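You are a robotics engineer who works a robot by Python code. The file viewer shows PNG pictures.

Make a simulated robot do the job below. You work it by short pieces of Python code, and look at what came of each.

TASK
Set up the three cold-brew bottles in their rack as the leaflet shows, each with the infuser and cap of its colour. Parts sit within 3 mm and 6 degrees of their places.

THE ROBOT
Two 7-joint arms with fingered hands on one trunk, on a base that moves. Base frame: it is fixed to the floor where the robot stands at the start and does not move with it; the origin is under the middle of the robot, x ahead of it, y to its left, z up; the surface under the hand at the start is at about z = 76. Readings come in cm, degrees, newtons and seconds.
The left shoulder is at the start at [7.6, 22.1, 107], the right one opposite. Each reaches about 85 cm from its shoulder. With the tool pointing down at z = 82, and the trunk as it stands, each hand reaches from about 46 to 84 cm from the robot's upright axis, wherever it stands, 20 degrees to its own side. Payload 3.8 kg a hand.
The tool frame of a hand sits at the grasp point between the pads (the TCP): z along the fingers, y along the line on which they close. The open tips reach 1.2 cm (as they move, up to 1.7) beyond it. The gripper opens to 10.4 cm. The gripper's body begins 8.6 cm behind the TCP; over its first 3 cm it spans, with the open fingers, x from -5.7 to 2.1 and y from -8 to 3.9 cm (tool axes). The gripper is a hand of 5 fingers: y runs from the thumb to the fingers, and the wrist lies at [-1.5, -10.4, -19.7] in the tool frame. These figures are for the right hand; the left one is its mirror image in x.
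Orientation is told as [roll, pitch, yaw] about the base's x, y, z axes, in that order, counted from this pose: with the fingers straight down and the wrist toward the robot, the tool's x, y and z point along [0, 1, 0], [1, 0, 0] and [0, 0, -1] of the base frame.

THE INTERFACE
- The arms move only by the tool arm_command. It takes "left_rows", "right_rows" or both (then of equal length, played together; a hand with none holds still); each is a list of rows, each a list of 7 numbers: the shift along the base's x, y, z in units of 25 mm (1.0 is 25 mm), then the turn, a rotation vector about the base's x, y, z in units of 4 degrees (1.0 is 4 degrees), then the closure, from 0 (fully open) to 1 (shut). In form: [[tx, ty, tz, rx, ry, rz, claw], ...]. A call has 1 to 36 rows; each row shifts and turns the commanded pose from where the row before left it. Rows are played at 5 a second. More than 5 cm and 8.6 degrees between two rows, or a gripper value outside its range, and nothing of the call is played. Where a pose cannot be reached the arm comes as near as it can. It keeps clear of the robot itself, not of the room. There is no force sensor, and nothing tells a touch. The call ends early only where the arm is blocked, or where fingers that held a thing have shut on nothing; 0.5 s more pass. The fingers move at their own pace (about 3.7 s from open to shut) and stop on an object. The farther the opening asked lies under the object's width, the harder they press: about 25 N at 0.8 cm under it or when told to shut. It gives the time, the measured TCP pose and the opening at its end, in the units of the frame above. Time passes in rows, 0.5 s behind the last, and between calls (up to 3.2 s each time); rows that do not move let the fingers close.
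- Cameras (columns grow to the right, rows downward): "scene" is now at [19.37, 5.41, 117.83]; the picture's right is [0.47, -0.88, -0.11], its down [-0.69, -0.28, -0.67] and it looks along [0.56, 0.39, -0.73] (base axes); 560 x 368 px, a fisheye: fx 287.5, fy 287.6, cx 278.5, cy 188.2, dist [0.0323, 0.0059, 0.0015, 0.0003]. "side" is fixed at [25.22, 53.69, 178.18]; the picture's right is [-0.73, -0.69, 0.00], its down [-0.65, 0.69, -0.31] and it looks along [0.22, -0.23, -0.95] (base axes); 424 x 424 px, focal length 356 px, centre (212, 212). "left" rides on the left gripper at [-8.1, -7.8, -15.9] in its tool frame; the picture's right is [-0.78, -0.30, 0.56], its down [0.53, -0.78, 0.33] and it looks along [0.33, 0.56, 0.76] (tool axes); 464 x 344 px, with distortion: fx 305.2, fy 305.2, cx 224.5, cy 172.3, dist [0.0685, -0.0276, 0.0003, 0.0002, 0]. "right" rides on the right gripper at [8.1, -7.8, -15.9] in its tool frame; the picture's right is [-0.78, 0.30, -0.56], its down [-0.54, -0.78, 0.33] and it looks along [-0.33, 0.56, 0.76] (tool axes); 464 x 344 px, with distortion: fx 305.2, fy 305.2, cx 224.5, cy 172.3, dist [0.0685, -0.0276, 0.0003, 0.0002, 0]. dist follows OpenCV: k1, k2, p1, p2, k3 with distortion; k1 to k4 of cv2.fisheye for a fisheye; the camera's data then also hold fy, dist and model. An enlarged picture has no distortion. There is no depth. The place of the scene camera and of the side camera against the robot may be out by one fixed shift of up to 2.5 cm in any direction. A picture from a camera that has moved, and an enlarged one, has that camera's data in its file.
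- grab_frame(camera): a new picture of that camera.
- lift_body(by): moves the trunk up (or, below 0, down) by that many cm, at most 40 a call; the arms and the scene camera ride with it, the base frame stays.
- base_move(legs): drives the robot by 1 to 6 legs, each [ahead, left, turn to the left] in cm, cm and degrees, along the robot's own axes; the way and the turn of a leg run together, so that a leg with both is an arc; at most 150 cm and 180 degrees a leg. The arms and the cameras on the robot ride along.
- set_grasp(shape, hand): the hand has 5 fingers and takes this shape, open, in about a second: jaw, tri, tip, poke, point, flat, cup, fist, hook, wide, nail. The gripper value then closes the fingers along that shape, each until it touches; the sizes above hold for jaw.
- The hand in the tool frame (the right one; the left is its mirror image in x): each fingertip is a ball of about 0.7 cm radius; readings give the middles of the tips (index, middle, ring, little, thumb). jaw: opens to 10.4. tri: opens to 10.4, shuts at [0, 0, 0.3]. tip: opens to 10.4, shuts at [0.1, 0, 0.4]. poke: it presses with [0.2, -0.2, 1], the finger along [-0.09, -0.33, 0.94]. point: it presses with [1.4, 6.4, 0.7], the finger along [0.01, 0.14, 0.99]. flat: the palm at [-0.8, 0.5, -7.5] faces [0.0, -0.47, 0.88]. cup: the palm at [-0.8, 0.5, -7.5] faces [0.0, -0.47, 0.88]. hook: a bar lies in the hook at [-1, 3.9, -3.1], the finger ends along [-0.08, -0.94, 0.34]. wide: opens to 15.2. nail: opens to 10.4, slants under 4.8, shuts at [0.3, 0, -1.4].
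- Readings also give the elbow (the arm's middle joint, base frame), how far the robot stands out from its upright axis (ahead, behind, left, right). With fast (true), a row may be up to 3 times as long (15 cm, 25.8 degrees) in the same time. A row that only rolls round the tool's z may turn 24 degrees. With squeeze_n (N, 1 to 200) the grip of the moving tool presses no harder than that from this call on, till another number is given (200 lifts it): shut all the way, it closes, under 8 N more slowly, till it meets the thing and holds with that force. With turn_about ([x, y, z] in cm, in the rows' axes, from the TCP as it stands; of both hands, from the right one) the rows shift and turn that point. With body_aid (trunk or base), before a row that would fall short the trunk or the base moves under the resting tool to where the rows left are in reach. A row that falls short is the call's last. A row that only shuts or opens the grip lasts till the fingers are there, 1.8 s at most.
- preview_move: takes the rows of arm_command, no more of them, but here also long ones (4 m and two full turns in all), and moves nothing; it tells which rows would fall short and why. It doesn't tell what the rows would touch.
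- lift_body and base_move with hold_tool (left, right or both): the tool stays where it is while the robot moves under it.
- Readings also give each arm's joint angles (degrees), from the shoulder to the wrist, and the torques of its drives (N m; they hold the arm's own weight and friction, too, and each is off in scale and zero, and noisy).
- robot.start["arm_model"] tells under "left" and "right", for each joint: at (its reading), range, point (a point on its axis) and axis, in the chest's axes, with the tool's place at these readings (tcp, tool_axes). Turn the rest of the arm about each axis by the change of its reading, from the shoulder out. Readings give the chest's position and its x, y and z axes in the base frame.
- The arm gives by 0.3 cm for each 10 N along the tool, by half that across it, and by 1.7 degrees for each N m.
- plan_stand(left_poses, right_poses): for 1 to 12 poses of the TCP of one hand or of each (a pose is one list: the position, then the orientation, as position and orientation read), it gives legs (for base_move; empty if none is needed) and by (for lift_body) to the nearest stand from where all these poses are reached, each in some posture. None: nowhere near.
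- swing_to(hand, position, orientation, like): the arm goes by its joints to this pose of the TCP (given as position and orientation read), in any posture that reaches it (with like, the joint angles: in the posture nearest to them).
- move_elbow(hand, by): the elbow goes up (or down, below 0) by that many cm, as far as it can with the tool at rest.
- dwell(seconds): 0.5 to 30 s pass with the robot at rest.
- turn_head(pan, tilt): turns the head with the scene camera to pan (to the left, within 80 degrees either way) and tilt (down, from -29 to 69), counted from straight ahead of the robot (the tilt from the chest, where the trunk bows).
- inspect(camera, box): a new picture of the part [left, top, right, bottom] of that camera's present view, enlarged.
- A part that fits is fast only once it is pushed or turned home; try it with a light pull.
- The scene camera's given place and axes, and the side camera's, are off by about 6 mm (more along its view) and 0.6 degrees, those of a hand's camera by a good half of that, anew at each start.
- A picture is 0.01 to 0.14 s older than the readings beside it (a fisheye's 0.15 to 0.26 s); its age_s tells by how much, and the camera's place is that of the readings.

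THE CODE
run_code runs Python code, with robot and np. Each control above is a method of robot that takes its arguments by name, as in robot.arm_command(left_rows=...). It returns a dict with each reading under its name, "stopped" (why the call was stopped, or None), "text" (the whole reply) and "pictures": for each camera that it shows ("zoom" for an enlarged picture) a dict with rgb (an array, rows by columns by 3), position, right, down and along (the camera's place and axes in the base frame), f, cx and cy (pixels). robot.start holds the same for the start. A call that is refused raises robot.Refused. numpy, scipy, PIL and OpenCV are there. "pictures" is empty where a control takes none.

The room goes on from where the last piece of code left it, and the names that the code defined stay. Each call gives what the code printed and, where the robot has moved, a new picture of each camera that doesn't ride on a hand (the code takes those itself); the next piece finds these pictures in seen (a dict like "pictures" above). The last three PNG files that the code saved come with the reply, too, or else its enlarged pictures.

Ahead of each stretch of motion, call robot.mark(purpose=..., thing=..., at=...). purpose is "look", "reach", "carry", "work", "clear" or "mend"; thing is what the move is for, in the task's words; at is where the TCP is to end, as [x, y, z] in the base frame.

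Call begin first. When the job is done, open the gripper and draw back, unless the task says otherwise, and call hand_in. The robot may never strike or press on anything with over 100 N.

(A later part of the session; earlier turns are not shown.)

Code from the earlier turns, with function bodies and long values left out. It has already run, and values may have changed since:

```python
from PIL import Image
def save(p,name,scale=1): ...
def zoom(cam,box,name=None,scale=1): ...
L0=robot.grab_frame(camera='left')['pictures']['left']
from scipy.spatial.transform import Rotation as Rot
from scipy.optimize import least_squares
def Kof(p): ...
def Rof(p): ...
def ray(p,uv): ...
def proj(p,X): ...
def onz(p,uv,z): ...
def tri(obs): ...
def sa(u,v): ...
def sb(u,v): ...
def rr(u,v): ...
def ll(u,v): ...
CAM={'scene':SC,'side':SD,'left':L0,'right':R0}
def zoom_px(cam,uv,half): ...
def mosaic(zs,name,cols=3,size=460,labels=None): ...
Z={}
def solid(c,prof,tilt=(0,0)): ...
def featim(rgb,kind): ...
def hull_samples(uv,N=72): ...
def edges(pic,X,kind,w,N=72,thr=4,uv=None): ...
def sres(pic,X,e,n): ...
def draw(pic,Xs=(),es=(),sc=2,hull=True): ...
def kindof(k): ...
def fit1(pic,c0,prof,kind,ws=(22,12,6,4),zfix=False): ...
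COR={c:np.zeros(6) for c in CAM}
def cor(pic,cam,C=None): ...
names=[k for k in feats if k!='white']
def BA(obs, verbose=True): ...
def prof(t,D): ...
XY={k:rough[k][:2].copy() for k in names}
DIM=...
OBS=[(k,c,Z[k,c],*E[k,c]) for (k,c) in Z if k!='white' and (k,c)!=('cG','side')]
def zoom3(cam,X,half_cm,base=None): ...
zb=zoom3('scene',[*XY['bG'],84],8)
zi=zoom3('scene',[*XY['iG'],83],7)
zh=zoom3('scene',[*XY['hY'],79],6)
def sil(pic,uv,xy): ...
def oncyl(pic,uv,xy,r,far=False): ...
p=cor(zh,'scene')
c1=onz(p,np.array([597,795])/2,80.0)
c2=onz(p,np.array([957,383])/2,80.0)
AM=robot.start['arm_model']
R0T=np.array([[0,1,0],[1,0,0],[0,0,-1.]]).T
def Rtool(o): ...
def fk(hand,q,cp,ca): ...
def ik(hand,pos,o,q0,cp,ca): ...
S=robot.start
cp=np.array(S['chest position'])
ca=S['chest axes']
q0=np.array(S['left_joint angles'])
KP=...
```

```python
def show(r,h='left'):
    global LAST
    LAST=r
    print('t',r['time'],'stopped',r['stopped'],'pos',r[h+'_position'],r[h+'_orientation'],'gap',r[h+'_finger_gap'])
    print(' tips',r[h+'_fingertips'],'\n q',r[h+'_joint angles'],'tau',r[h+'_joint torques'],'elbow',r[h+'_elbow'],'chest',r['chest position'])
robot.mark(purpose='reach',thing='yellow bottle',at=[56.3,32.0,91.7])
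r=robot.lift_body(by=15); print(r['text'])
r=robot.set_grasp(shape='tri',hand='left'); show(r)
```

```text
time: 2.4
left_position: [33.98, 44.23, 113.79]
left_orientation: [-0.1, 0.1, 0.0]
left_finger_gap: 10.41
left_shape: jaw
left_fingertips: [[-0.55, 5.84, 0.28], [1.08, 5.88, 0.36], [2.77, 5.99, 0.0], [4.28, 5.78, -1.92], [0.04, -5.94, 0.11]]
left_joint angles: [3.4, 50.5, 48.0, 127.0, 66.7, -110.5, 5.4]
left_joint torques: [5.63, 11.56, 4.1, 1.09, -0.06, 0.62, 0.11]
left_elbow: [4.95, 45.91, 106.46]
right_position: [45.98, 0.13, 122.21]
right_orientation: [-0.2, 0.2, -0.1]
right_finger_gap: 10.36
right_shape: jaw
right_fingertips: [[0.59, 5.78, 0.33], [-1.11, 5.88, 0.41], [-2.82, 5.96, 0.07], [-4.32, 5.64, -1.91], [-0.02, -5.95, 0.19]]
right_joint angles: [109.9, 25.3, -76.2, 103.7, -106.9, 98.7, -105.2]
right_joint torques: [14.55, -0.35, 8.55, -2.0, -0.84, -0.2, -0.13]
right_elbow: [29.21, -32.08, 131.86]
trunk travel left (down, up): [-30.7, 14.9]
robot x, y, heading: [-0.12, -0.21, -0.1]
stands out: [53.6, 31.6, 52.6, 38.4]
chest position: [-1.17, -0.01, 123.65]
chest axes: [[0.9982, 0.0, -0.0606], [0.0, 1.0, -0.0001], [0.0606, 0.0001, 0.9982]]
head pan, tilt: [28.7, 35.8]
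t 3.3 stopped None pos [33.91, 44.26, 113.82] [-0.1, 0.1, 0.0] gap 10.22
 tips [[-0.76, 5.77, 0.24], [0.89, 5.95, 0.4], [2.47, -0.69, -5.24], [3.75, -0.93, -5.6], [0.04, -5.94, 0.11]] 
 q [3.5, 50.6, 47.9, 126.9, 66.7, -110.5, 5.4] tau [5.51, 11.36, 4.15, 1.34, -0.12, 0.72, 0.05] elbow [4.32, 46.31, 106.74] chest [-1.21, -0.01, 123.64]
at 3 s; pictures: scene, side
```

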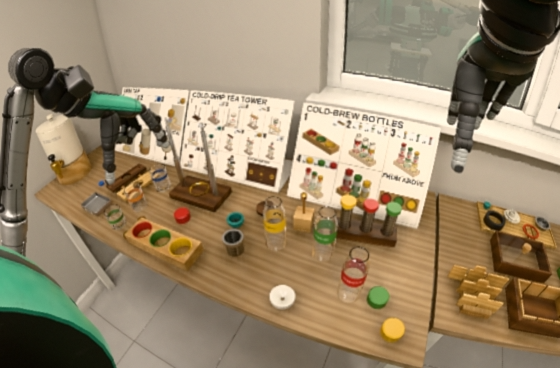

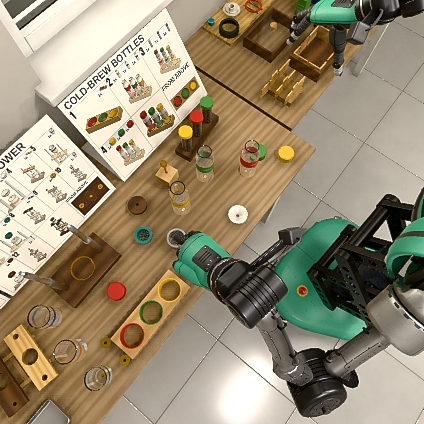

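```python
def model(k,D=None):
    D=D or DIM; return solid([*XY[k],D['z'+k[0]]],prof(k[0],D))
def observe(cam,keys,name=None,ws=(12,6,4)):
    base=robot.grab_frame(camera=cam)['pictures'][cam]; out=[]; im=[]; lab=[]
    H,W=base['rgb'].shape[:2]
    for k in keys:
        X=np.r_[XY[k],DIM['z'+k[0]]]; p=cor(base,cam); uv=proj(p,X)
        if not(10<uv[0]<W-10 and 10<uv[1]<H-10) or (X-p['position'])@p['along']/np.linalg.norm(X-p['position'])<.55: continue
        z=zoom3(cam,X,4.6 if k[0]=='h' else 4,base); pz=cor(z,cam); pr=prof(k[0],DIM)
        cc,e,n,r=fit1(pz,X,pr,kindof(k),ws=ws)
        d=(cc-pz['position']); cz=pz['position']+d*(X[2]-pz['position'][2])/d[2]
        print(cam,k,'d',cz[:2]-X[:2],'dz',round(cc[2]-X[2],2),len(e),r.std().round(2))
        out.append((k,cam,z,e,n)); im.append(draw(pz,[solid(cc,pr)],[e])); lab.append(k)
    if name: mosaic(im,name,cols=4,size=300,labels=lab)
    return out,base
o1,b1=observe('scene',names,'a.png'); o2,b2=observe('left',names,'b.png'); o3,b3=observe('right',names,'c.png')
def camtool(b,r,h='left'):
    Rt=Rtool(r[h+'_orientation']); return Rt.T@(b['position']-r[h+'_position']), np.round(Rt.T@Rof(b),4).T.tolist()
print(camtool(L0,S),camtool(b2,LAST),sep='\n')
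cp=np.array(LAST['chest position']); ca=LAST['chest axes']
for k,z in KP:
    s=''
    for yaw in (-25,-10,5):
        q,e=ik('left',np.r_[XY[k],z],[0,0,yaw],np.array([30,40,0,90,50,-70,0]),cp,ca); s+=f" | {yaw}: {np.round(q).astype(int)} {e:.1f}"
    print(k,z,s)
```

```text
scene bR d [-0.25 -0.01] dz -0.49 66 0.86
scene bG d [-0.24 -0.  ] dz -0.44 69 0.77
scene bY d [-0.23 -0.01] dz -0.31 70 0.57
scene iY d [-0.11 -0.02] dz 1.65 51 0.85
scene iR d [-0.2  -0.01] dz 0.85 56 0.9
scene iG d [-0.18 -0.02] dz 0.86 38 0.78
scene cG d [-0.21 -0.01] dz 0.89 72 0.28
scene cY d [-0.21 -0.02] dz 1.37 72 0.63
scene cR d [-0.21  0.03] dz 0.91 72 0.25
scene hY d [-0.22  0.01] dz 1.63 72 0.41
scene hG d [-0.22  0.04] dz 1.09 72 0.52
scene hR d [-0.22  0.04] dz 1.44 72 0.69
scene teal d [-0.23  0.  ] dz 0.02 61 0.73
scene grey d [-0.22  0.  ] dz 0.02 72 0.1
left bY d [-0.18  0.15] dz -0.52 64 0.92
left cR d [-0.12  0.15] dz 0.92 72 0.18
left hY d [-0.11  0.12] dz 0.93 72 0.48
left hG d [-0.12  0.15] dz 0.85 52 0.38
numpy/_core/_methods.py:222: RuntimeWarning: Degrees of freedom <= 0 for slice
  ret = _var(a, axis=axis, dtype=dtype, out=out, ddof=ddof,
numpy/_core/_methods.py:180: RuntimeWarning: invalid value encountered in divide
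  arrmean = um.true_divide(arrmean, div, out=arrmean,
numpy/_core/_methods.py:214: RuntimeWarning: invalid value encountered in scalar divide
  ret = ret.dtype.type(ret / rcount)
left hR d [0. 0.] dz 0.0 0 nan
left teal d [-0.13  0.16] dz -0.02 70 0.55
left grey d [-0.12  0.14] dz -0.08 72 0.15
right bR d [-0.    0.03] dz 0.53 72 0.15
right bG d [0.06 0.09] dz 0.56 72 0.21
right iY d [0.06 0.05] dz 1.87 68 1.08
right iR d [0.11 0.02] dz 1.35 71 0.64
right iG d [ 0.07 -0.01] dz 1.21 70 0.42
right cG d [-0.04  0.03] dz 1.35 71 0.34
right cY d [-0.07 -0.  ] dz 1.92 70 0.76
(array([ -8.14,  -7.73, -16.14]), [[-0.7766, -0.2974, 0.5554], [0.5349, -0.777, 0.3318], [0.3329, 0.5548, 0.7625]])
(array([ -8.09,  -7.79, -15.88]), [[-0.7752, -0.2953, 0.5584], [0.5348, -0.7773, 0.3313], [0.3363, 0.5555, 0.7605]])
bY 91  | -25: [ 35  51 -28  87  63 -61 -11] 0.0 | -10: [ 33  51 -29  93  50 -61  11] 0.0 | 5: [ 34  51 -32  96  39 -66  32] 0.0
bG 91  | -25: [ 44  39 -40  88  50 -63   5] 0.0 | -10: [ 44  38 -42  92  38 -67  25] 0.0 | 5: [ 46  37 -46  93  29 -73  45] 0.0
bR 91  | -25: [ 42  39 -50 108  37 -69  28] 0.0 | -10: [ 44  38 -55 110  28 -76  47] 0.0 | 5: [ 50  36 -63 109  24 -84  66] 0.0
iY 88  | -25: [ 59  18 -42  48  51 -55 -12] 0.0 | -10: [ 58  19 -44  54  37 -56  12] 0.0 | 5: [ 58  18 -47  56  26 -60  34] 0.0
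iG 88  | -25: [ 74  -5 -50  12  55 -43 -15] 0.1 | -10: [ 71  -1 -60  26  43 -46  18] 0.0 | 5: [ 73  -4 -64  23  34 -50  40] 0.0
iG 100  | -25: [ 79   7 -57  38  56 -60   0] 0.0 | -10: [ 79   7 -60  43  46 -62  23] 0.0 | 5: [ 80   4 -64  42  39 -67  42] 0.0
cY 78  | -25: [ 28  18 -57  95  10 -62  35] 0.0 | -10: [ 27  15 -59  94   0 -70  52] 0.0 | 5: [ 28  10 -60  92  -8 -79  66] 0.0
cG 78  | -25: [ 33  20 -51  86  20 -56  24] 0.0 | -10: [ 32  18 -53  87   9 -63  44] 0.0 | 5: [ 34  15 -56  85   1 -71  60] 0.0
cR 78  | -25: [ 52  45  -6  11  75 -60 -87] 3.2 | -10: [ 52  42   7  11  60 -53 -74] 1.2 | 5: [ 40  42   5  28  58 -48 -48] 0.0
hY 107  | -25: [-12  68  41  96  90 -83 -31] 0.0 | -10: [-14  64  44 103  79 -82 -15] 0.0 | 5: [-16  63  45 109  68 -82   3] 0.0
hR 107  | -25: [ 18  82   7  54 102 -85 -60] 0.0 | -10: [ -2  75  35  67  88 -81 -41] 0.0 | 5: [ -7  70  43  76  75 -79 -23] 0.0
hY 91  | -25: [-12  54  29  91  80 -71 -43] 0.0 | -10: [-14  48  32  98  67 -69 -26] 0.0 | 5: [-14  44  33 104  53 -69  -7] 0.0
hR 91  | -25: [ 15  65  12  48  90 -77 -72] 0.0 | -10: [  1  61  27  61  81 -70 -52] 0.0 | 5: [ -4  55  34  71  69 -66 -32] 0.0
at 3 s; pictures: a.png, b.png, c.png
```

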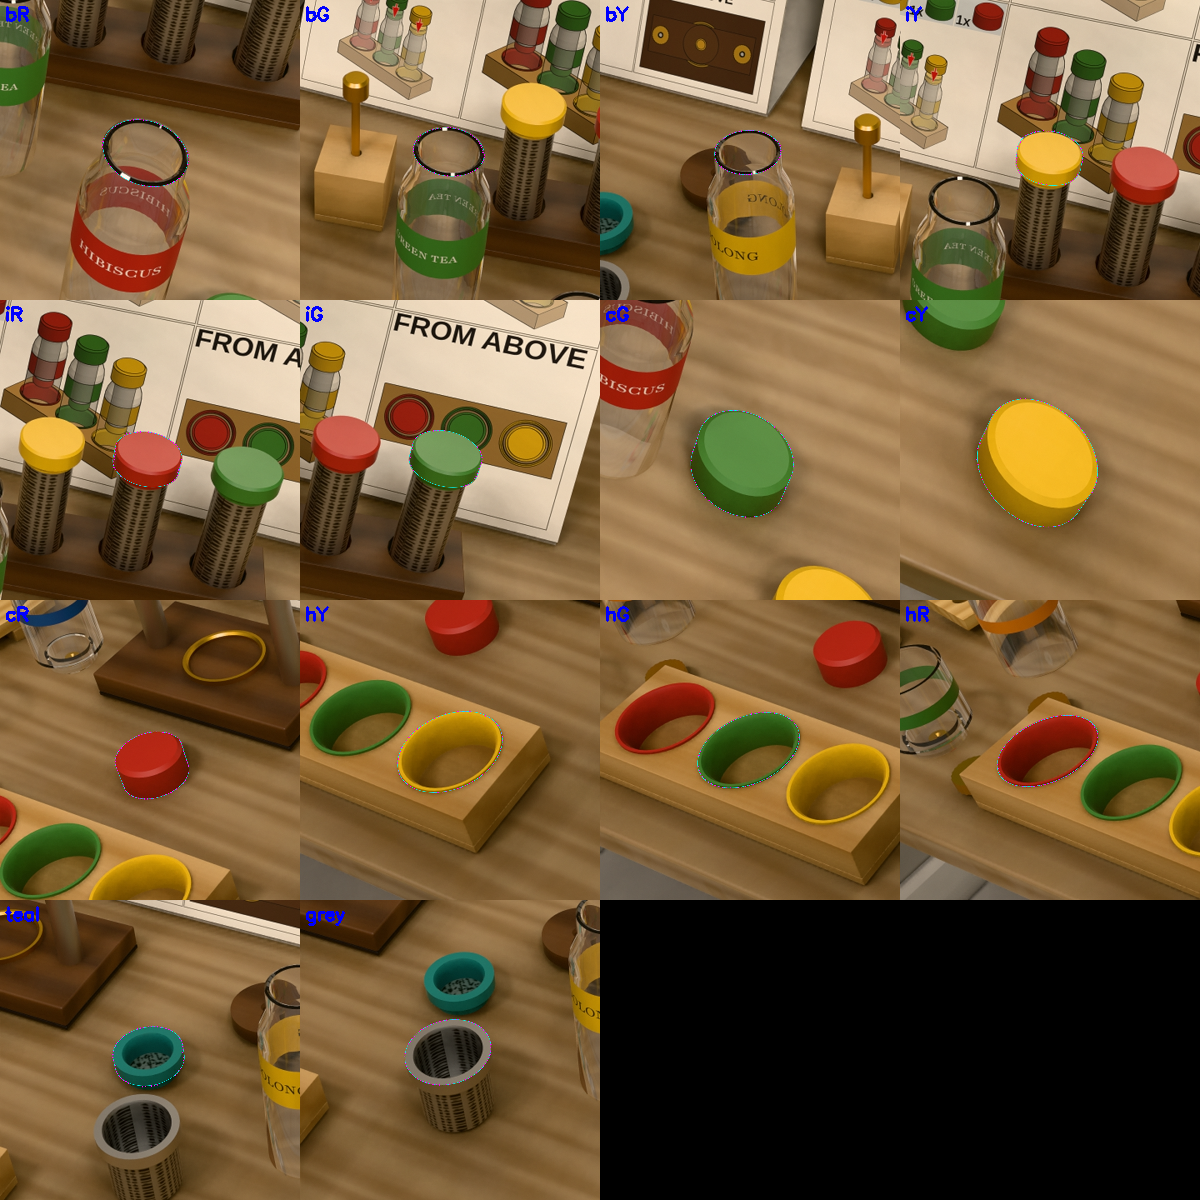

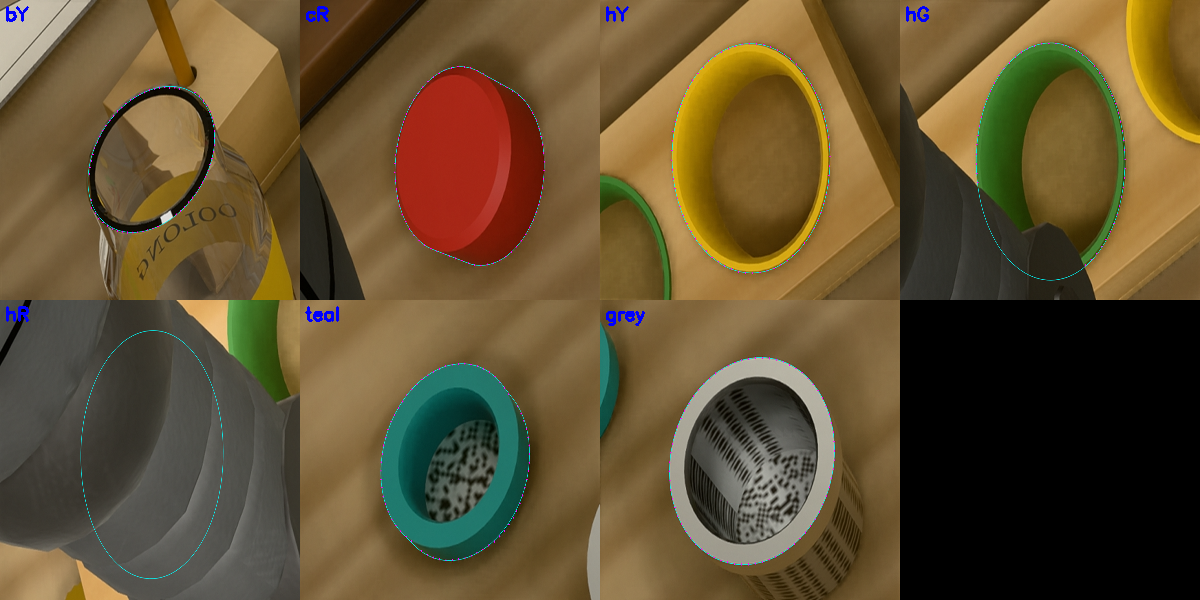

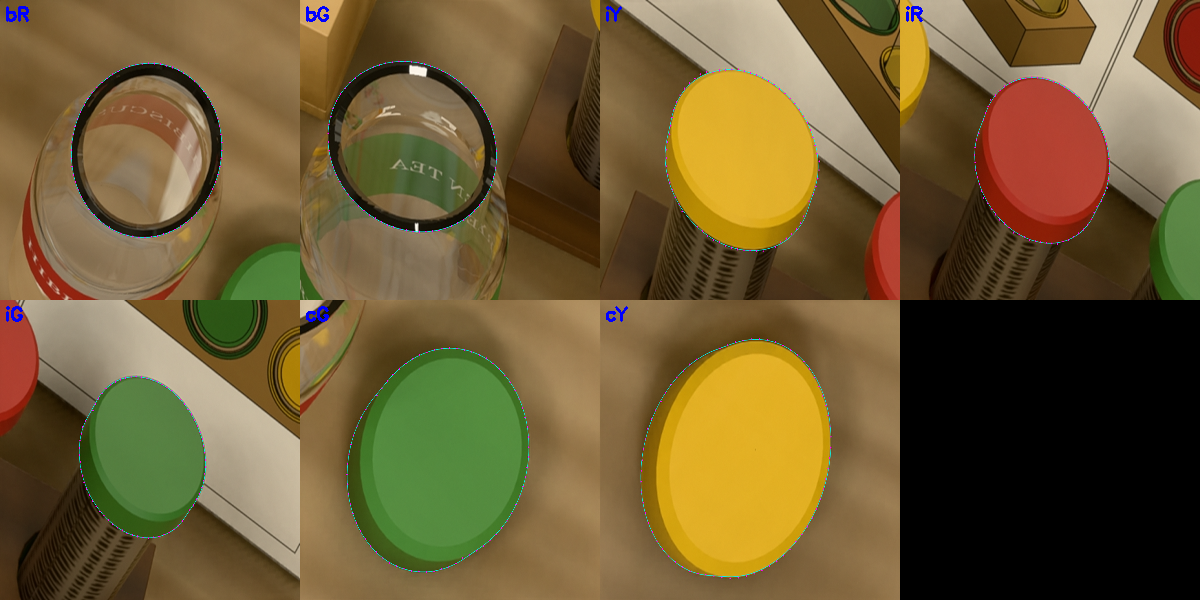

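```python
CMD={'left':[np.array([33.95,44.27,113.87]),Rot.identity(),0.0],'right':[np.array([46.0,0.15,122.2]),Rot.identity(),0.0]}
def path_pts(P,blend):
    P=[np.array(p,float) for p in P]; out=[P[0]]
    for i in range(1,len(P)-1):
        a,b,c=P[i-1],P[i],P[i+1]; la,lc=np.linalg.norm(b-a),np.linalg.norm(c-b)
        bl=blend[i-1] if hasattr(blend,'__len__') else blend
        s=b+(a-b)/la*min(bl,la*(.95 if i==1 else .5)); e=b+(c-b)/lc*min(bl,lc*(.95 if i==len(P)-2 else .5))
        for t in np.linspace(0,1,15): out.append((1-t)**2*s+2*t*(1-t)*b+t*t*e)
    out.append(P[-1]); return np.array(out)
def plan(hand,wps,ori=None,claw=None,v=3.6,blend=5,nmin=2,ramp=3,clawspan=(0,1),orispan=(0,1),n=None):
    p0,R0_,c0=CMD[hand]; pts=path_pts([p0]+list(wps),blend)
    s=np.r_[0,np.cumsum(np.linalg.norm(np.diff(pts,axis=0),axis=1))]+np.arange(len(pts))*1e-9
    R1=R0_ if ori is None else (ori if isinstance(ori,Rot) else Rot.from_euler('xyz',ori,degrees=True)); c1=c0 if claw is None else claw
    rv=(R1*R0_.inv()).as_rotvec(degrees=True)
    N=n or nmin
    while True:
        w=np.minimum(1,np.minimum(np.arange(N)+1,N-np.arange(N))/(ramp+1))
        if n or (w.sum()*v>=s[-1] and np.linalg.norm(rv)*w.max()/w.sum()/(orispan[1]-orispan[0])<7): break
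        N+=1
    u=np.r_[0,np.cumsum(w)/w.sum()]
    X=np.array([np.interp(u*s[-1],s,pts[:,i]) for i in range(3)]).T
    uo=np.clip((u-orispan[0])/(orispan[1]-orispan[0]),0,1); uc=np.clip((u-clawspan[0])/(clawspan[1]-clawspan[0]),0,1)
    rows=[[*map(float,(X[i+1]-X[i])/2.5),*map(float,rv*(uo[i+1]-uo[i])/4),float(np.clip(c0+(c1-c0)*uc[i+1],0,1))] for i in range(N)]
    return rows,[X[-1],R1,c1]
def go(wps,ori=None,claw=None,extra={},**kw):
    rows,new=plan('left',wps,ori,claw,**kw)
    r=robot.arm_command(left_rows=rows,**extra); CMD['left']=new; print('rows',len(rows),'cmd',new[0],new[1].as_euler('xyz',degrees=True)); show(r); return r
def pre(wps,ori=None,claw=None,**kw):
    rows,new=plan('left',wps,ori,claw,**kw); r=robot.preview_move(left_rows=rows); print(len(rows),r['text']); return r
def cl(w): return 1-w/10.4
def tcp_for(c,yaw=0,off=(0.05,0.06)):
    return np.array(c,float)-Rtool([0,0,yaw])@np.array([off[0],off[1],0])
tg=tcp_for([*XY['bY'],95.5])
lr,ln=plan('left',[tg+[-1,0.5,7],tg],[0,0,0],cl(6.6))
rr_,rn=plan('right',[[40,-32,116]],[0,0,0],0,n=len(lr))
print(len(lr),robot.preview_move(left_rows=lr,right_rows=rr_)['text'])
```

```text
13 every row is in reach
left fingertips at the last pose, as now bent (base frame): [[62.0, 31.2, 95.3], [62.1, 32.9, 95.2], [55.5, 34.5, 100.8], [55.3, 35.7, 101.2], [50.3, 32.0, 95.4]]
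right fingertips at the last pose, as now bent (base frame): [[45.8, -31.3, 115.7], [45.9, -33.0, 115.6], [45.9, -34.7, 116.0], [45.7, -36.2, 117.9], [34.1, -31.9, 115.8]]
at 3 s; pictures: scene, side
```

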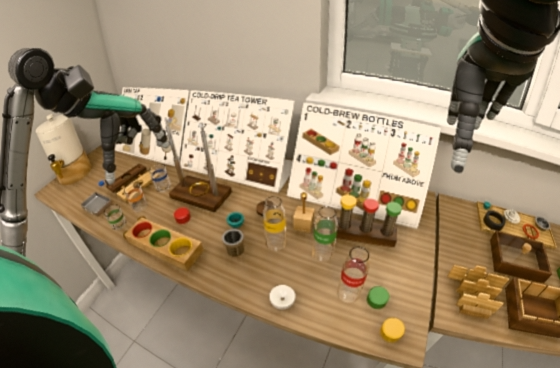

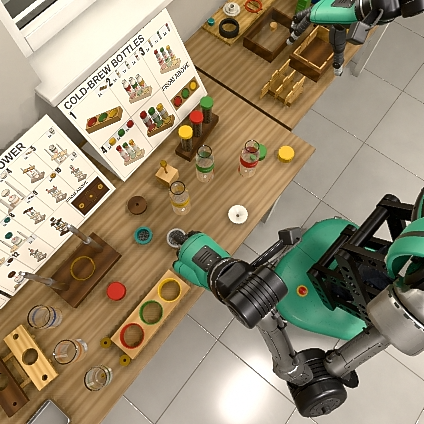

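```python
robot.mark(purpose='reach',thing='yellow bottle',at=[56.3,32.0,91.7])
r=robot.arm_command(left_rows=lr,right_rows=rr_); CMD['left']=ln; CMD['right']=rn; print(ln); show(r); show(r,'right')
o4,b4=observe('left',['bY','bG','teal','grey','iY'],'b.png'); save(b4,'a.png',2)
z=zoom3('scene',[*XY['bY'],96],9); save(z,'c.png',1.5)
```

```text
[array([56.23, 31.91, 95.5 ]), Rotation.from_matrix(array([[1., 0., 0.],
                            [0., 1., 0.],
                            [0., 0., 1.]])), 0.3653846153846154]
t 6.4 stopped None pos [56.21, 32.1, 95.41] [-0.1, 0.1, 0.0] gap 6.54
 tips [[-0.99, 3.95, 0.35], [0.85, 3.97, 0.46], [2.46, -0.71, -5.52], [3.63, -0.87, -6.17], [0.05, -4.1, 0.37]] 
 q [34.0, 49.0, -23.3, 98.1, 42.7, -72.4, 22.4] tau [11.88, 7.11, 7.11, 3.67, -0.39, 0.67, 0.1] elbow [15.47, 43.39, 107.38] chest [-1.24, 0.01, 123.43]
t 6.4 stopped None pos [40.02, -32.05, 115.91] [-0.2, 0.1, 0.0] gap 10.36
 tips [[0.59, 5.78, 0.33], [-1.11, 5.88, 0.41], [-2.82, 5.96, 0.07], [-4.32, 5.64, -1.91], [-0.02, -5.95, 0.19]] 
 q [96.4, 92.3, -68.3, 130.3, -97.0, 79.9, -141.2] tau [6.78, -1.21, 7.84, -1.45, -0.75, -0.59, -0.02] elbow [4.42, -51.37, 124.31] chest [-1.24, 0.01, 123.43]
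left bY d [ 0.11 -0.14] dz -0.27 70 1.05
left bG d [ 0.1  -0.04] dz -0.24 60 1.03
left teal d [ 0.26 -0.16] dz 0.97 12 0.67
left iY d [ 0.09 -0.02] dz 0.72 56 1.22
at 6 s; pictures: scene, side, b.png, a.png, c.png
```

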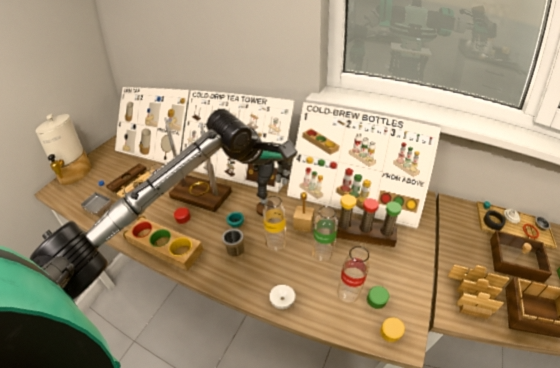

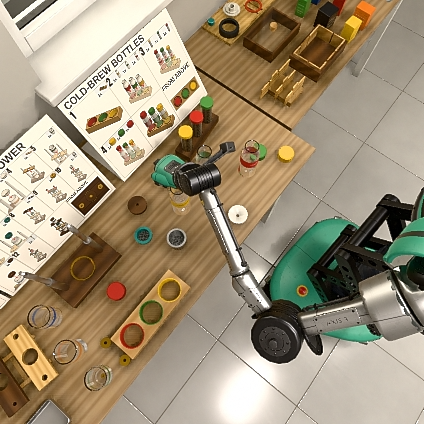

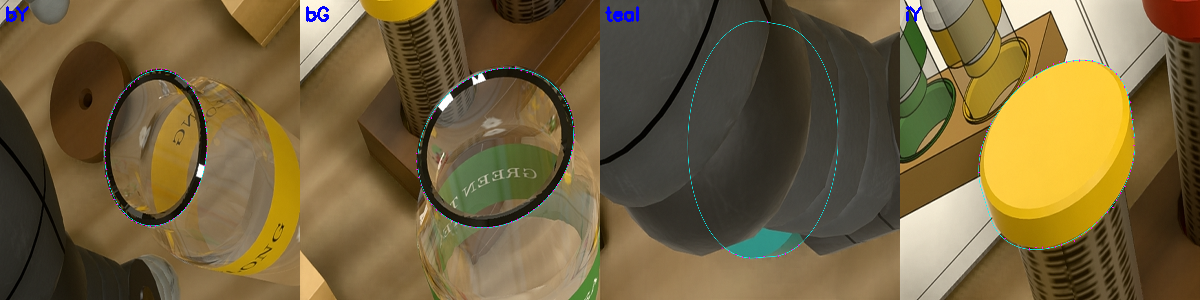

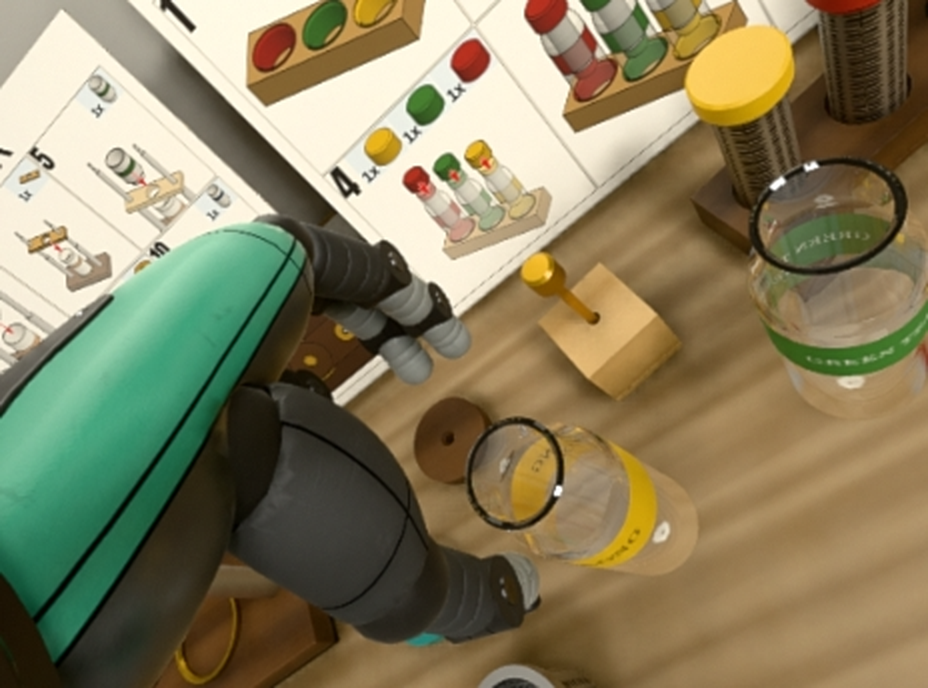

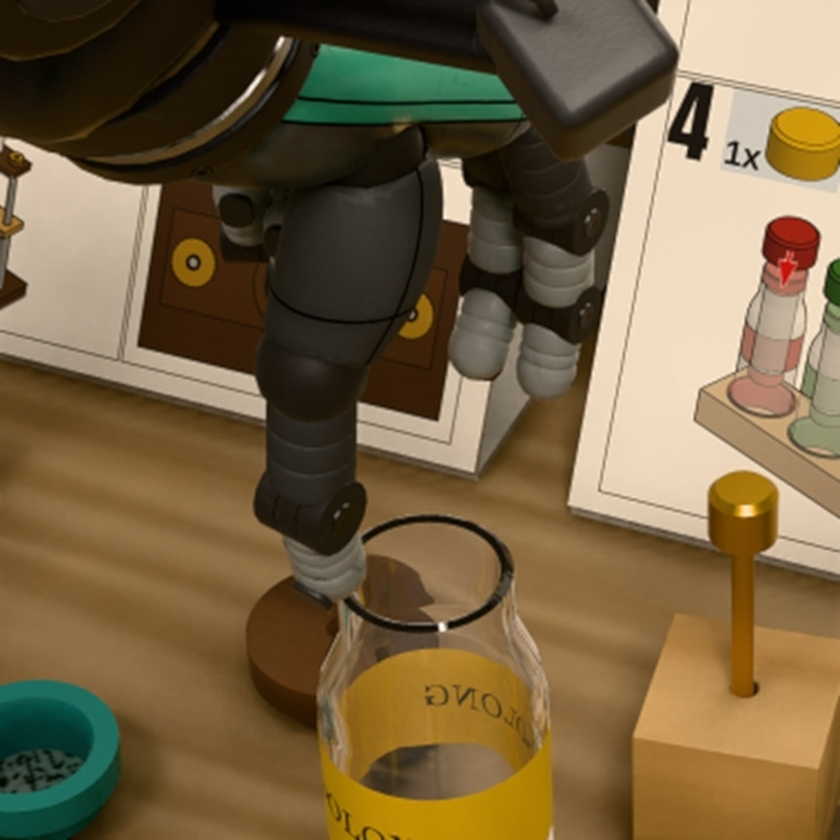

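```python
def tips(r,h='left'): return np.array(r[h+'_fingertips'])@Rtool(r[h+'_orientation']).T+r[h+'_position']
u=np.linspace(0,np.pi,25)
def ball(c,r=.7): return solid(c,[(r*np.cos(a),r*np.sin(a)) for a in u])
T=tips(LAST); print(T)
zt1=zoom3('left',T[:2].mean(0),2.2); zt2=zoom3('left',T[4],2.2); zt3=zoom3('scene',T[[0,1,4,4]].mean(0),4.5)
Image.fromarray(draw(cor(zt1,'left'),[ball(T[0]),ball(T[1])])).save('a.png')
Image.fromarray(draw(cor(zt2,'left'),[ball(T[4])])).save('b.png')
Image.fromarray(draw(cor(zt3,'scene'),[ball(T[i]) for i in (0,1,4)])).save('c.png')
RA=LAST
o5,b5=observe('scene',[k for k in names])
```

```text
[[ 60.16  31.11  95.05]
 [ 60.18  32.95  94.94]
 [ 55.51  34.57 100.93]
 [ 55.35  35.74 101.58]
 [ 52.11  32.15  95.05]]
scene bR d [-0.24  0.02] dz -0.51 68 0.91
scene bG d [-0.24  0.01] dz -0.57 68 0.75
scene bY d [-0.22  0.  ] dz -0.36 61 0.42
scene iY d [-0.13  0.01] dz 1.68 50 1.0
scene iR d [-0.2  0. ] dz 0.76 56 0.82
scene iG d [-0.18  0.01] dz 0.81 40 0.91
scene cG d [-0.2   0.01] dz 0.86 72 0.26
scene cY d [-0.2   0.01] dz 1.28 72 0.54
scene cR d [-0.21  0.02] dz 0.89 72 0.27
scene hY d [-0.21  0.01] dz 1.59 72 0.43
scene hG d [-0.21  0.04] dz 1.04 72 0.52
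scene hR d [-0.21  0.03] dz 1.41 72 0.7
scene teal d [-0.23  0.01] dz 0.02 60 0.74
scene grey d [-0.21  0.01] dz -0.0 72 0.1
at 6 s; pictures: a.png, b.png, c.png
```

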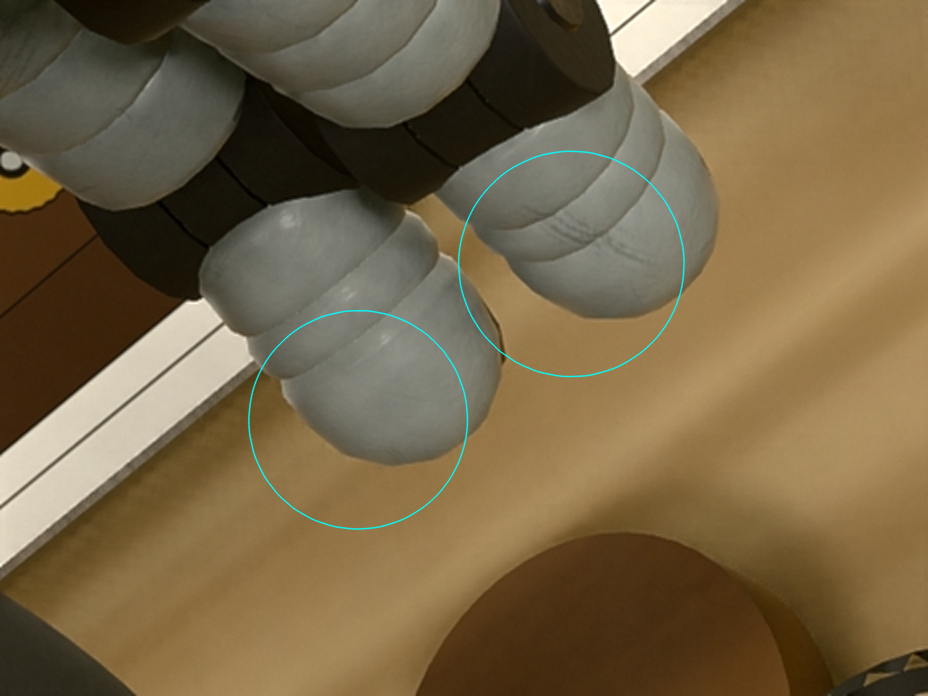

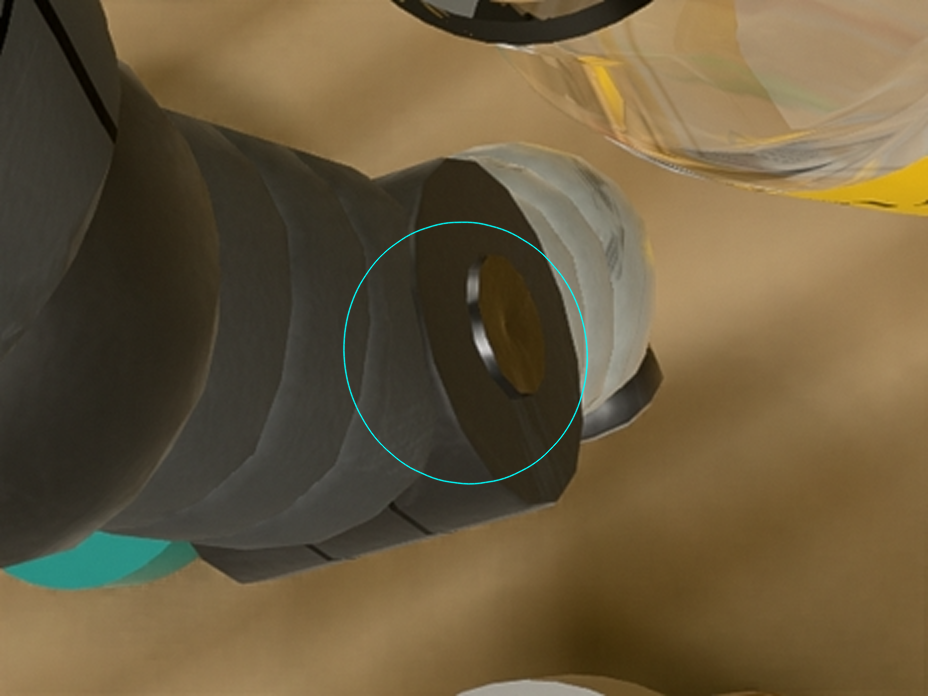

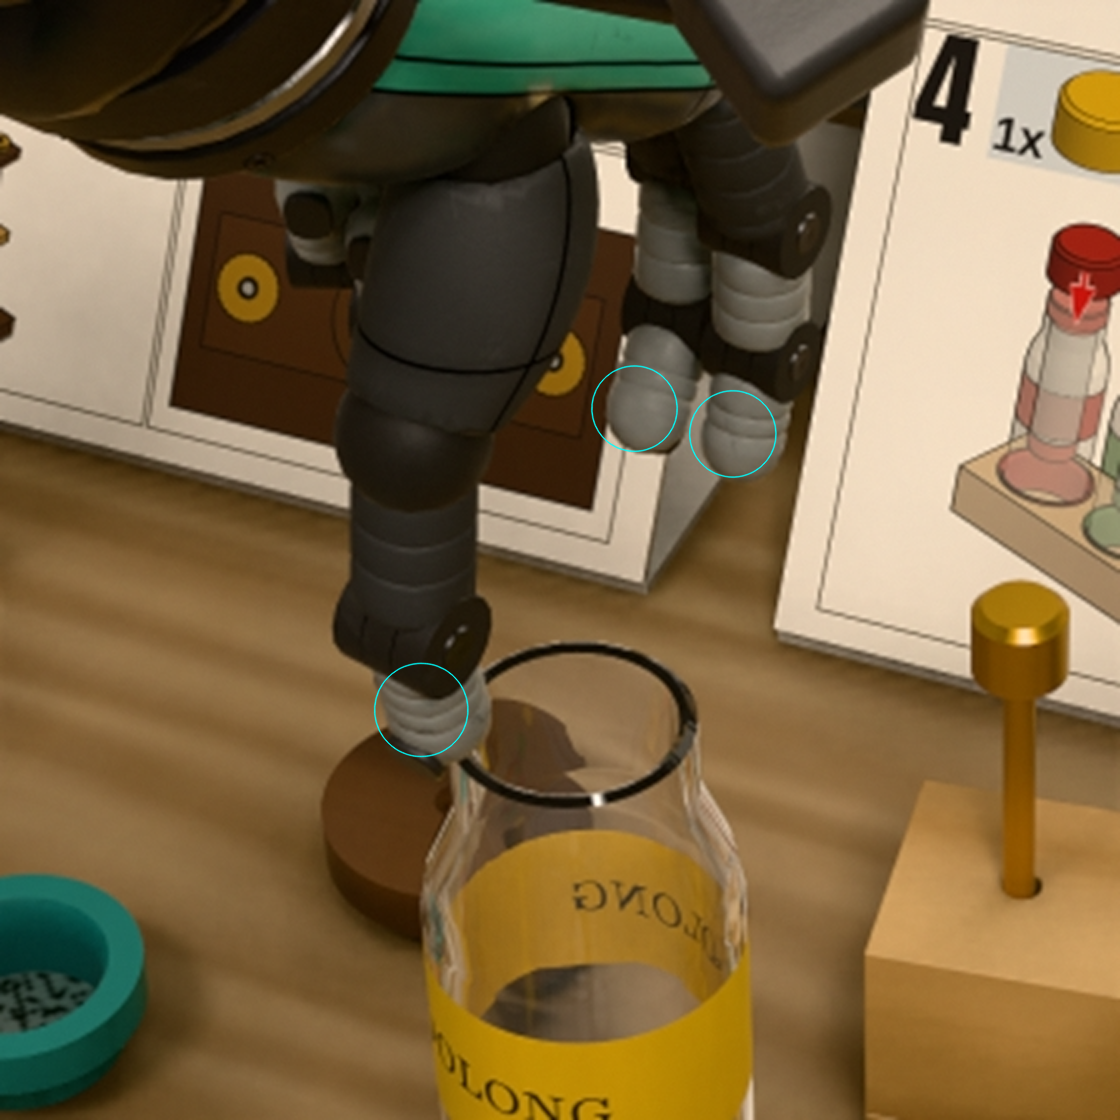

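```python
from scipy.sparse import lil_matrix
def vkey(cam,pic): return (cam,)+tuple(np.round(pic['position'],2))
def cor2(pic,cam,v,w):
    R=Rof(pic); q=dict(pic)
    q['position']=pic['position']+(v[:3] if cam in('scene','side') else R@v[:3])+w[:3]
    R2=R@Rot.from_rotvec(np.radians(v[3:6]+w[3:6])).as_matrix(); q['right'],q['down'],q['along']=R2.T
    return q
VW={}
def BA2(obs,pobs,verbose=True):
    par={}
    for c in CAM: par['C'+c]=COR[c].copy()
    for k in names: par[k]=XY[k].copy()
    for k,v in DIM.items(): par[k]=np.array([v])
    views=sorted({vkey(o[1],o[2]) for o in obs+pobs})
    for v in views: par[v]=VW.get(v,np.zeros(6)).copy()
    keys=list(par); idx={};i=0
    for k in keys: idx[k]=np.arange(i,i+len(par[k])); i+=len(par[k])
    x=np.concatenate([par[k] for k in keys]); blocks=[]
    for k,c,pic,e,n in obs:
        vk=vkey(c,pic); dk=[d for d in DIM if (len(d)==2 and d[1]==k[0]) or d=='bias'+kindof(k)]
        def f(x,k=k,c=c,pic=pic,e=e,n=n,vk=vk,dk=dk):
            D={d:x[idx[d]][0] for d in dk}
            return (sres(cor2(pic,c,x[idx['C'+c]],x[idx[vk]]),solid([*x[idx[k]],D['z'+k[0]]],prof(k[0],D)),e,n)-D.get('bias'+kindof(k),0))/2.5
        blocks.append((f,np.concatenate([idx[a] for a in ['C'+c,vk,k]+dk])))
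    for X,c,pic,uv,sg in pobs:
        def f(x,X=X,c=c,pic=pic,uv=uv,sg=sg):
            w=x[idx[vkey(c,pic)]] if c!='left' else np.zeros(6); p=cor2(pic,c,x[idx['C'+c]],w)
            return (proj(p,X)-uv)/p['f']*((X-p['position'])@p['along'])/sg
        blocks.append((f,np.r_[idx['C'+c],idx[vkey(c,pic)]]))
    for c in CAM: blocks.append((lambda x,c=c:x[idx['C'+c]]/([1.5]*3+[.5]*3 if c in('scene','side') else [.3]*3+[.3]*3),idx['C'+c]))
    for v in views: blocks.append((lambda x,v=v:x[idx[v]]/([.07]*3+[.08]*3 if v[0]!='side' else [.001]*6),idx[v]))
    for it in range(5):
        H=np.eye(len(x))*1e-4; g=np.zeros(len(x)); tot=0
        for f,ii in blocks:
            r0=f(x); J=np.zeros((len(r0),len(ii)))
            for j,a in enumerate(ii):
                y=x.copy(); y[a]+=1e-4; J[:,j]=(f(y)-r0)/1e-4
            H[np.ix_(ii,ii)]+=J.T@J; g[ii]+=J.T@r0; tot+=r0@r0
        x=x-np.linalg.solve(H,g)
    sd=np.sqrt(np.diag(np.linalg.inv(H))); print('chi2',tot)
    for c in CAM: COR[c]=x[idx['C'+c]]
    for k in names: XY[k]=x[idx[k]]
    for k in DIM: DIM[k]=x[idx[k]][0]
    for v in views: VW[v]=x[idx[v]]
    if verbose:
        for k in keys: print(k if isinstance(k,str) else k[0],x[idx[k]],sd[idx[k]])
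        for (f,ii),o in zip(blocks[len(obs):],pobs): print(o[1],f(x)*o[4])
OBS2=OBS+[o for o in o1+o2+o3+o4+o5 if len(o[3])>45]
POBS=[(T[0],'left',zt1,np.array([611,210])/2,.1),(T[1],'left',zt1,np.array([395,357])/2,.1),(T[4],'left',zt2,np.array([530,285])/2,.15),
(T[0],'scene',zt3,np.array([745,434])/2,.15),(T[1],'scene',zt3,np.array([647,410])/2,.15),(T[4],'scene',zt3,np.array([440,715])/2,.2)]
BA2(OBS2,POBS)
```

```text
chi2 555.9715821342725
Cscene [ 0.55 -0.11  0.55 -0.02 -0.37  0.14] [0.15 0.13 0.15 0.07 0.11 0.1 ]
Cside [-0.78 -0.63  1.01  0.68  0.19 -0.15] [0.16 0.14 0.2  0.06 0.07 0.12]
Cleft [-0.01  0.48  0.22  0.17 -0.12 -0.2 ] [0.06 0.07 0.18 0.1  0.09 0.11]
Cright [-0.27 -0.1  -0.32  0.31  0.6   0.1 ] [0.13 0.11 0.15 0.1  0.09 0.11]
bR [50.17  9.19] [0.13 0.09]
bG [58.65 19.52] [0.13 0.09]
bY [56.3  32.32] [0.13 0.09]
iY [68.62 17.28] [0.15 0.1 ]
iR [69.89 11.44] [0.15 0.1 ]
iG [71.2  5.6] [0.16 0.11]
cG [51.43  2.24] [0.15 0.1 ]
cY [44.63 -3.29] [0.15 0.11]
cR [51.56 62.96] [0.14 0.13]
hY [40.55 52.48] [0.12 0.11]
hG [39.89 60.03] [0.13 0.13]
hR [39.22 67.57] [0.14 0.14]
teal [57.82 46.7 ] [0.13 0.11]
grey [49.28 40.95] [0.12 0.1 ]
zb [91.43] [0.15]
zh [79.71] [0.17]
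zg [81.44] [0.16]
zt [78.12] [0.17]
zc [78.44] [0.17]
zi [88.33] [0.15]
rb [2.03] [0.01]
rh [3.24] [0.01]
rg [2.8] [0.01]
rt [2.59] [0.01]
ht [1.03] [0.03]
rc [2.47] [0.01]
hc [2.49] [0.02]
ri [2.02] [0.01]
hi [1.22] [0.01]
biasY [1.82] [0.23]
biasR [0.72] [0.21]
biasG [0.73] [0.22]
left [ 0.02 -0.03  0.07  0.06  0.03 -0.03] [0.05 0.05 0.05 0.06 0.06 0.05]
left [-0.01  0.01 -0.1  -0.03 -0.02 -0.01] [0.05 0.05 0.05 0.06 0.06 0.06]
left [-0.01  0.01  0.   -0.01 -0.01  0.02] [0.06 0.05 0.05 0.06 0.07 0.06]
right [ 0.02 -0.    0.1  -0.04 -0.01  0.04] [0.05 0.05 0.05 0.06 0.06 0.06]
right [-0.03  0.02 -0.09  0.06  0.06 -0.03] [0.05 0.05 0.05 0.06 0.06 0.06]
scene [ 0.07  0.02  0.03 -0.   -0.01 -0.01] [0.05 0.05 0.05 0.05 0.05 0.05]
scene [ 0.03 -0.01  0.05  0.01 -0.   -0.01] [0.05 0.05 0.05 0.05 0.05 0.05]
scene [-0.1  -0.01 -0.08 -0.01  0.    0.02] [0.05 0.05 0.05 0.05 0.05 0.05]
side [-0. -0.  0.  0.  0. -0.] [0. 0. 0. 0. 0. 0.]
left [ 0.   -0.02]
left [0.01 0.04]
left [-0.13  0.02]
scene [-0.01  0.07]
scene [-0.01  0.04]
scene [-0.09 -0.03]
at 6 s; pictures: none, as the robot has not moved
```

```python
def err(): return np.array(LAST['left_position'])-CMD['left'][0]
def hold(c,n=1): return [[0,0,0,0,0,0,float(c)]]*n
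def run(rows,new,**extra):
    r=robot.arm_command(left_rows=rows,**extra); CMD['left']=[new[0],new[1],rows[-1][6]]; print('rows',len(rows),'cmd',new[0],new[1].as_euler('xyz',degrees=True)); show(r); return r
def intool(X,r=None):
    r=r or LAST; return Rtool(r['left_orientation']).T@(np.array(X)-r['left_position'])
tg=np.r_[XY['bY'],90.9]-err()*.8
rows,new=plan('left',[tg],None,cl(5.2),v=1.6,ramp=1)
r=run(rows+hold(1),new,squeeze_n=15)
b=robot.grab_frame(camera='left')['pictures']['left']
z=zoom3('left',[*XY['bY'],89],5,b); pz=cor(z,'left')
cc,e,n,rs=fit1(pz,[*XY['bY'],DIM['zb']],prof('b',DIM),'D',ws=(14,6,4),zfix=True); print(cc,intool(cc))
Image.fromarray(draw(pz,[solid(cc,prof('b',DIM))],[e])).save('a.png')
z=zoom3('scene',[*XY['bY'],87],9); pz=cor(z,'scene')
Image.fromarray(draw(pz,[solid(cc,prof('b',DIM))])).save('b.png')
```

```text
rows 5 cmd [56.32 32.17 90.97] [0. 0. 0.]
t 9.1 stopped None pos [56.23, 32.31, 90.99] [-0.1, 0.1, 0.0] gap 3.38
 tips [[-0.94, 2.3, 0.45], [0.95, 2.42, 0.41], [2.48, -0.72, -5.96], [3.62, -0.83, -6.55], [-0.03, -2.46, 0.27]] 
 q [30.4, 47.7, -24.4, 95.0, 40.2, -66.4, 21.9] tau [12.07, 6.56, 6.77, 4.03, -0.24, 0.58, 0.06] elbow [14.62, 42.61, 106.38] chest [-1.22, 0.01, 123.43]
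[56.45 32.39 91.24] [ 0.08  0.22 -0.25]
at 9 s; pictures: scene, side, a.png, b.png
```

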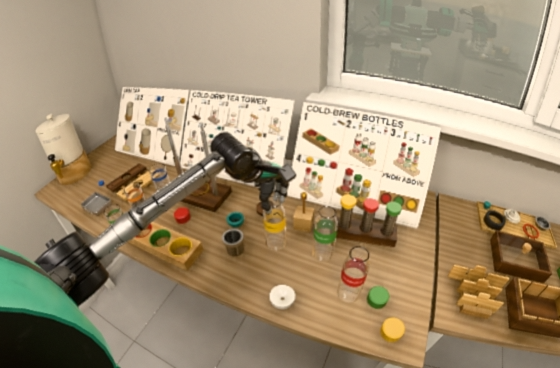

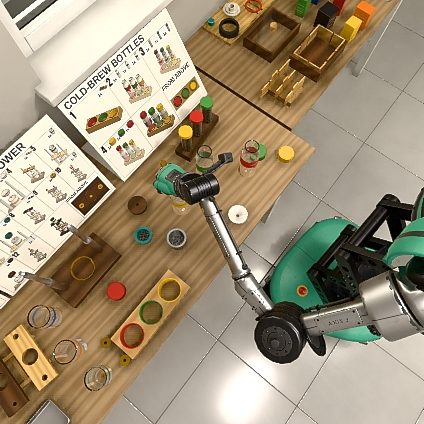

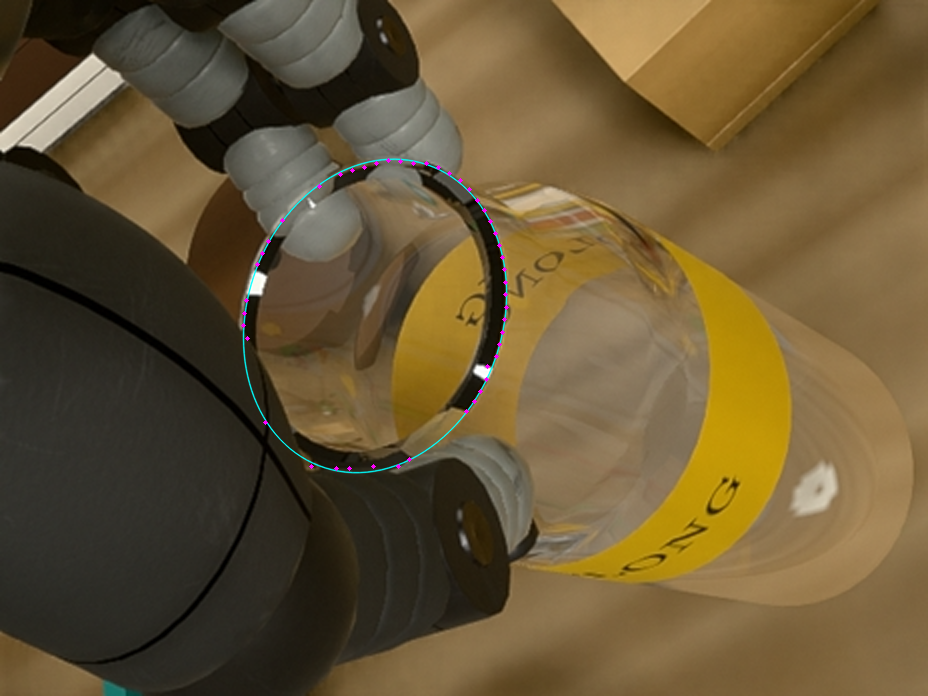

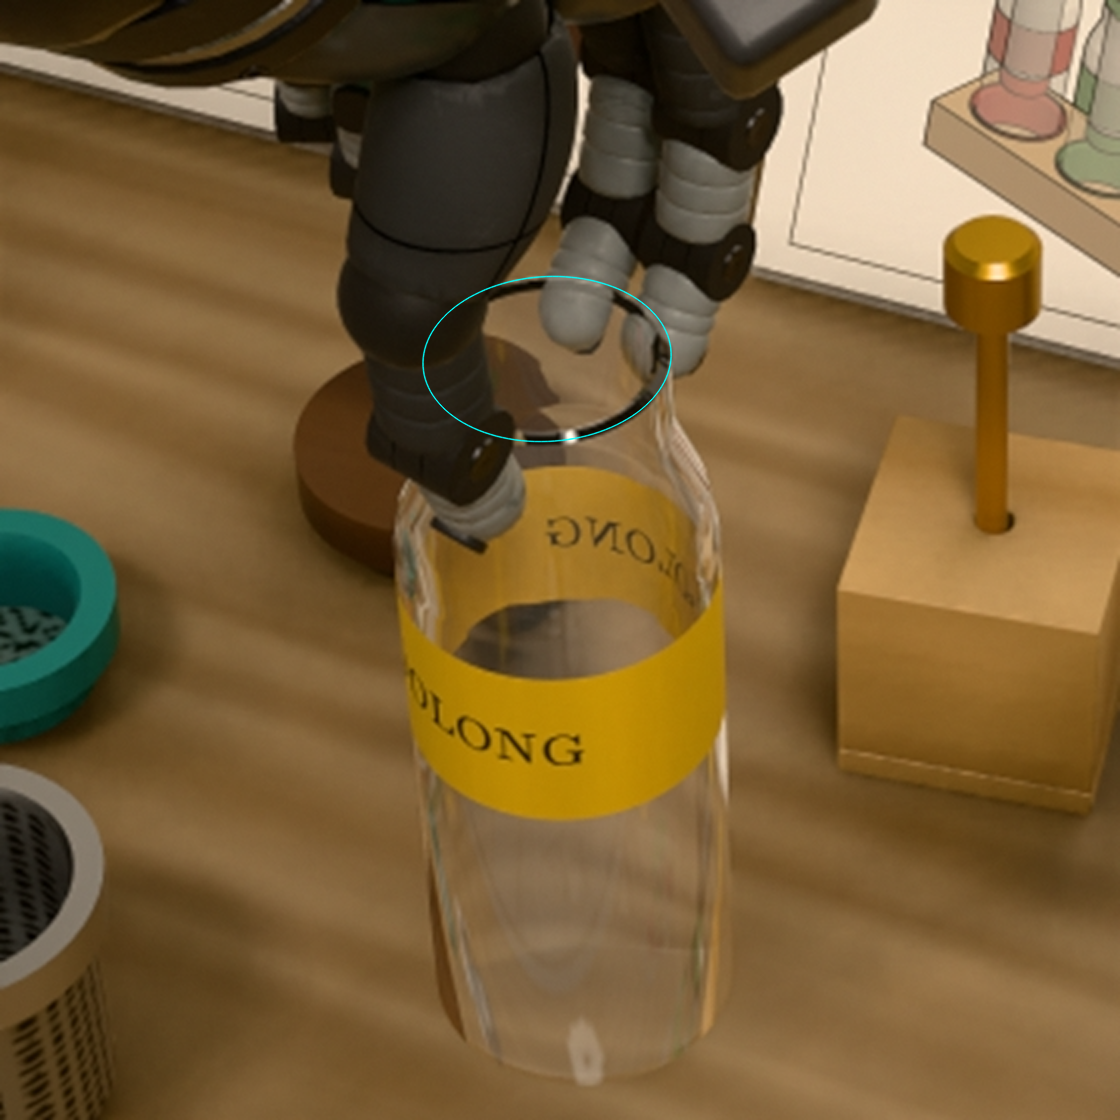

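```python
ZT=75.95
robot.mark(purpose='carry',thing='yellow bottle',at=[40.5,52.5,91.6])
p=CMD['left'][0]; d=XY['hY']-XY['bY']
tg=np.r_[p[:2]+d,p[2]+4.8]
r=go([[p[0],p[1],100],[tg[0],tg[1],100],tg],v=3,blend=[6,4])
def views(X,hl=6,hs=10):
    b=robot.grab_frame(camera='left')['pictures']['left']
    return zoom3('left',X,hl,b),zoom3('scene',X,hs),b
zl,zs,b=views([*XY['hY'],86.5],7,10)
c=np.array(r['left_position'])+[0.1,0,.44]
BP=[(-4.6,2.77),(-15.4,2.77)]
Image.fromarray(draw(cor(zl,'left'),[model('hY'),solid(c,[(0,2.03)]),solid(c,BP)])).save('a.png')
Image.fromarray(draw(cor(zs,'scene'),[model('hY'),solid(c,[(0,2.03)]),solid(c,BP)])).save('b.png')
zd=zoom3('side',[*XY['hY'],82],8); Image.fromarray(draw(cor(zd,'side'),[model('hY'),solid(c,BP)])).save('c.png')
```

```text
rows 15 cmd [40.57 52.32 95.77] [0. 0. 0.]
t 12.6 stopped None pos [40.48, 52.41, 95.77] [-0.1, 0.1, 0.0] gap 3.23
 tips [[-0.8, 2.26, 0.4], [0.96, 2.31, 0.38], [2.5, -0.5, -6.45], [3.72, -0.56, -6.99], [-0.03, -2.46, 0.27]] 
 q [-19.8, 54.5, 37.3, 104.6, 65.3, -69.1, -8.3] tau [6.05, 12.28, 7.5, 3.79, 0.05, 0.84, 0.1] elbow [-1.39, 47.03, 108.29] chest [-1.22, 0.04, 123.43]
at 13 s; pictures: scene, side, a.png, b.png, c.png
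```

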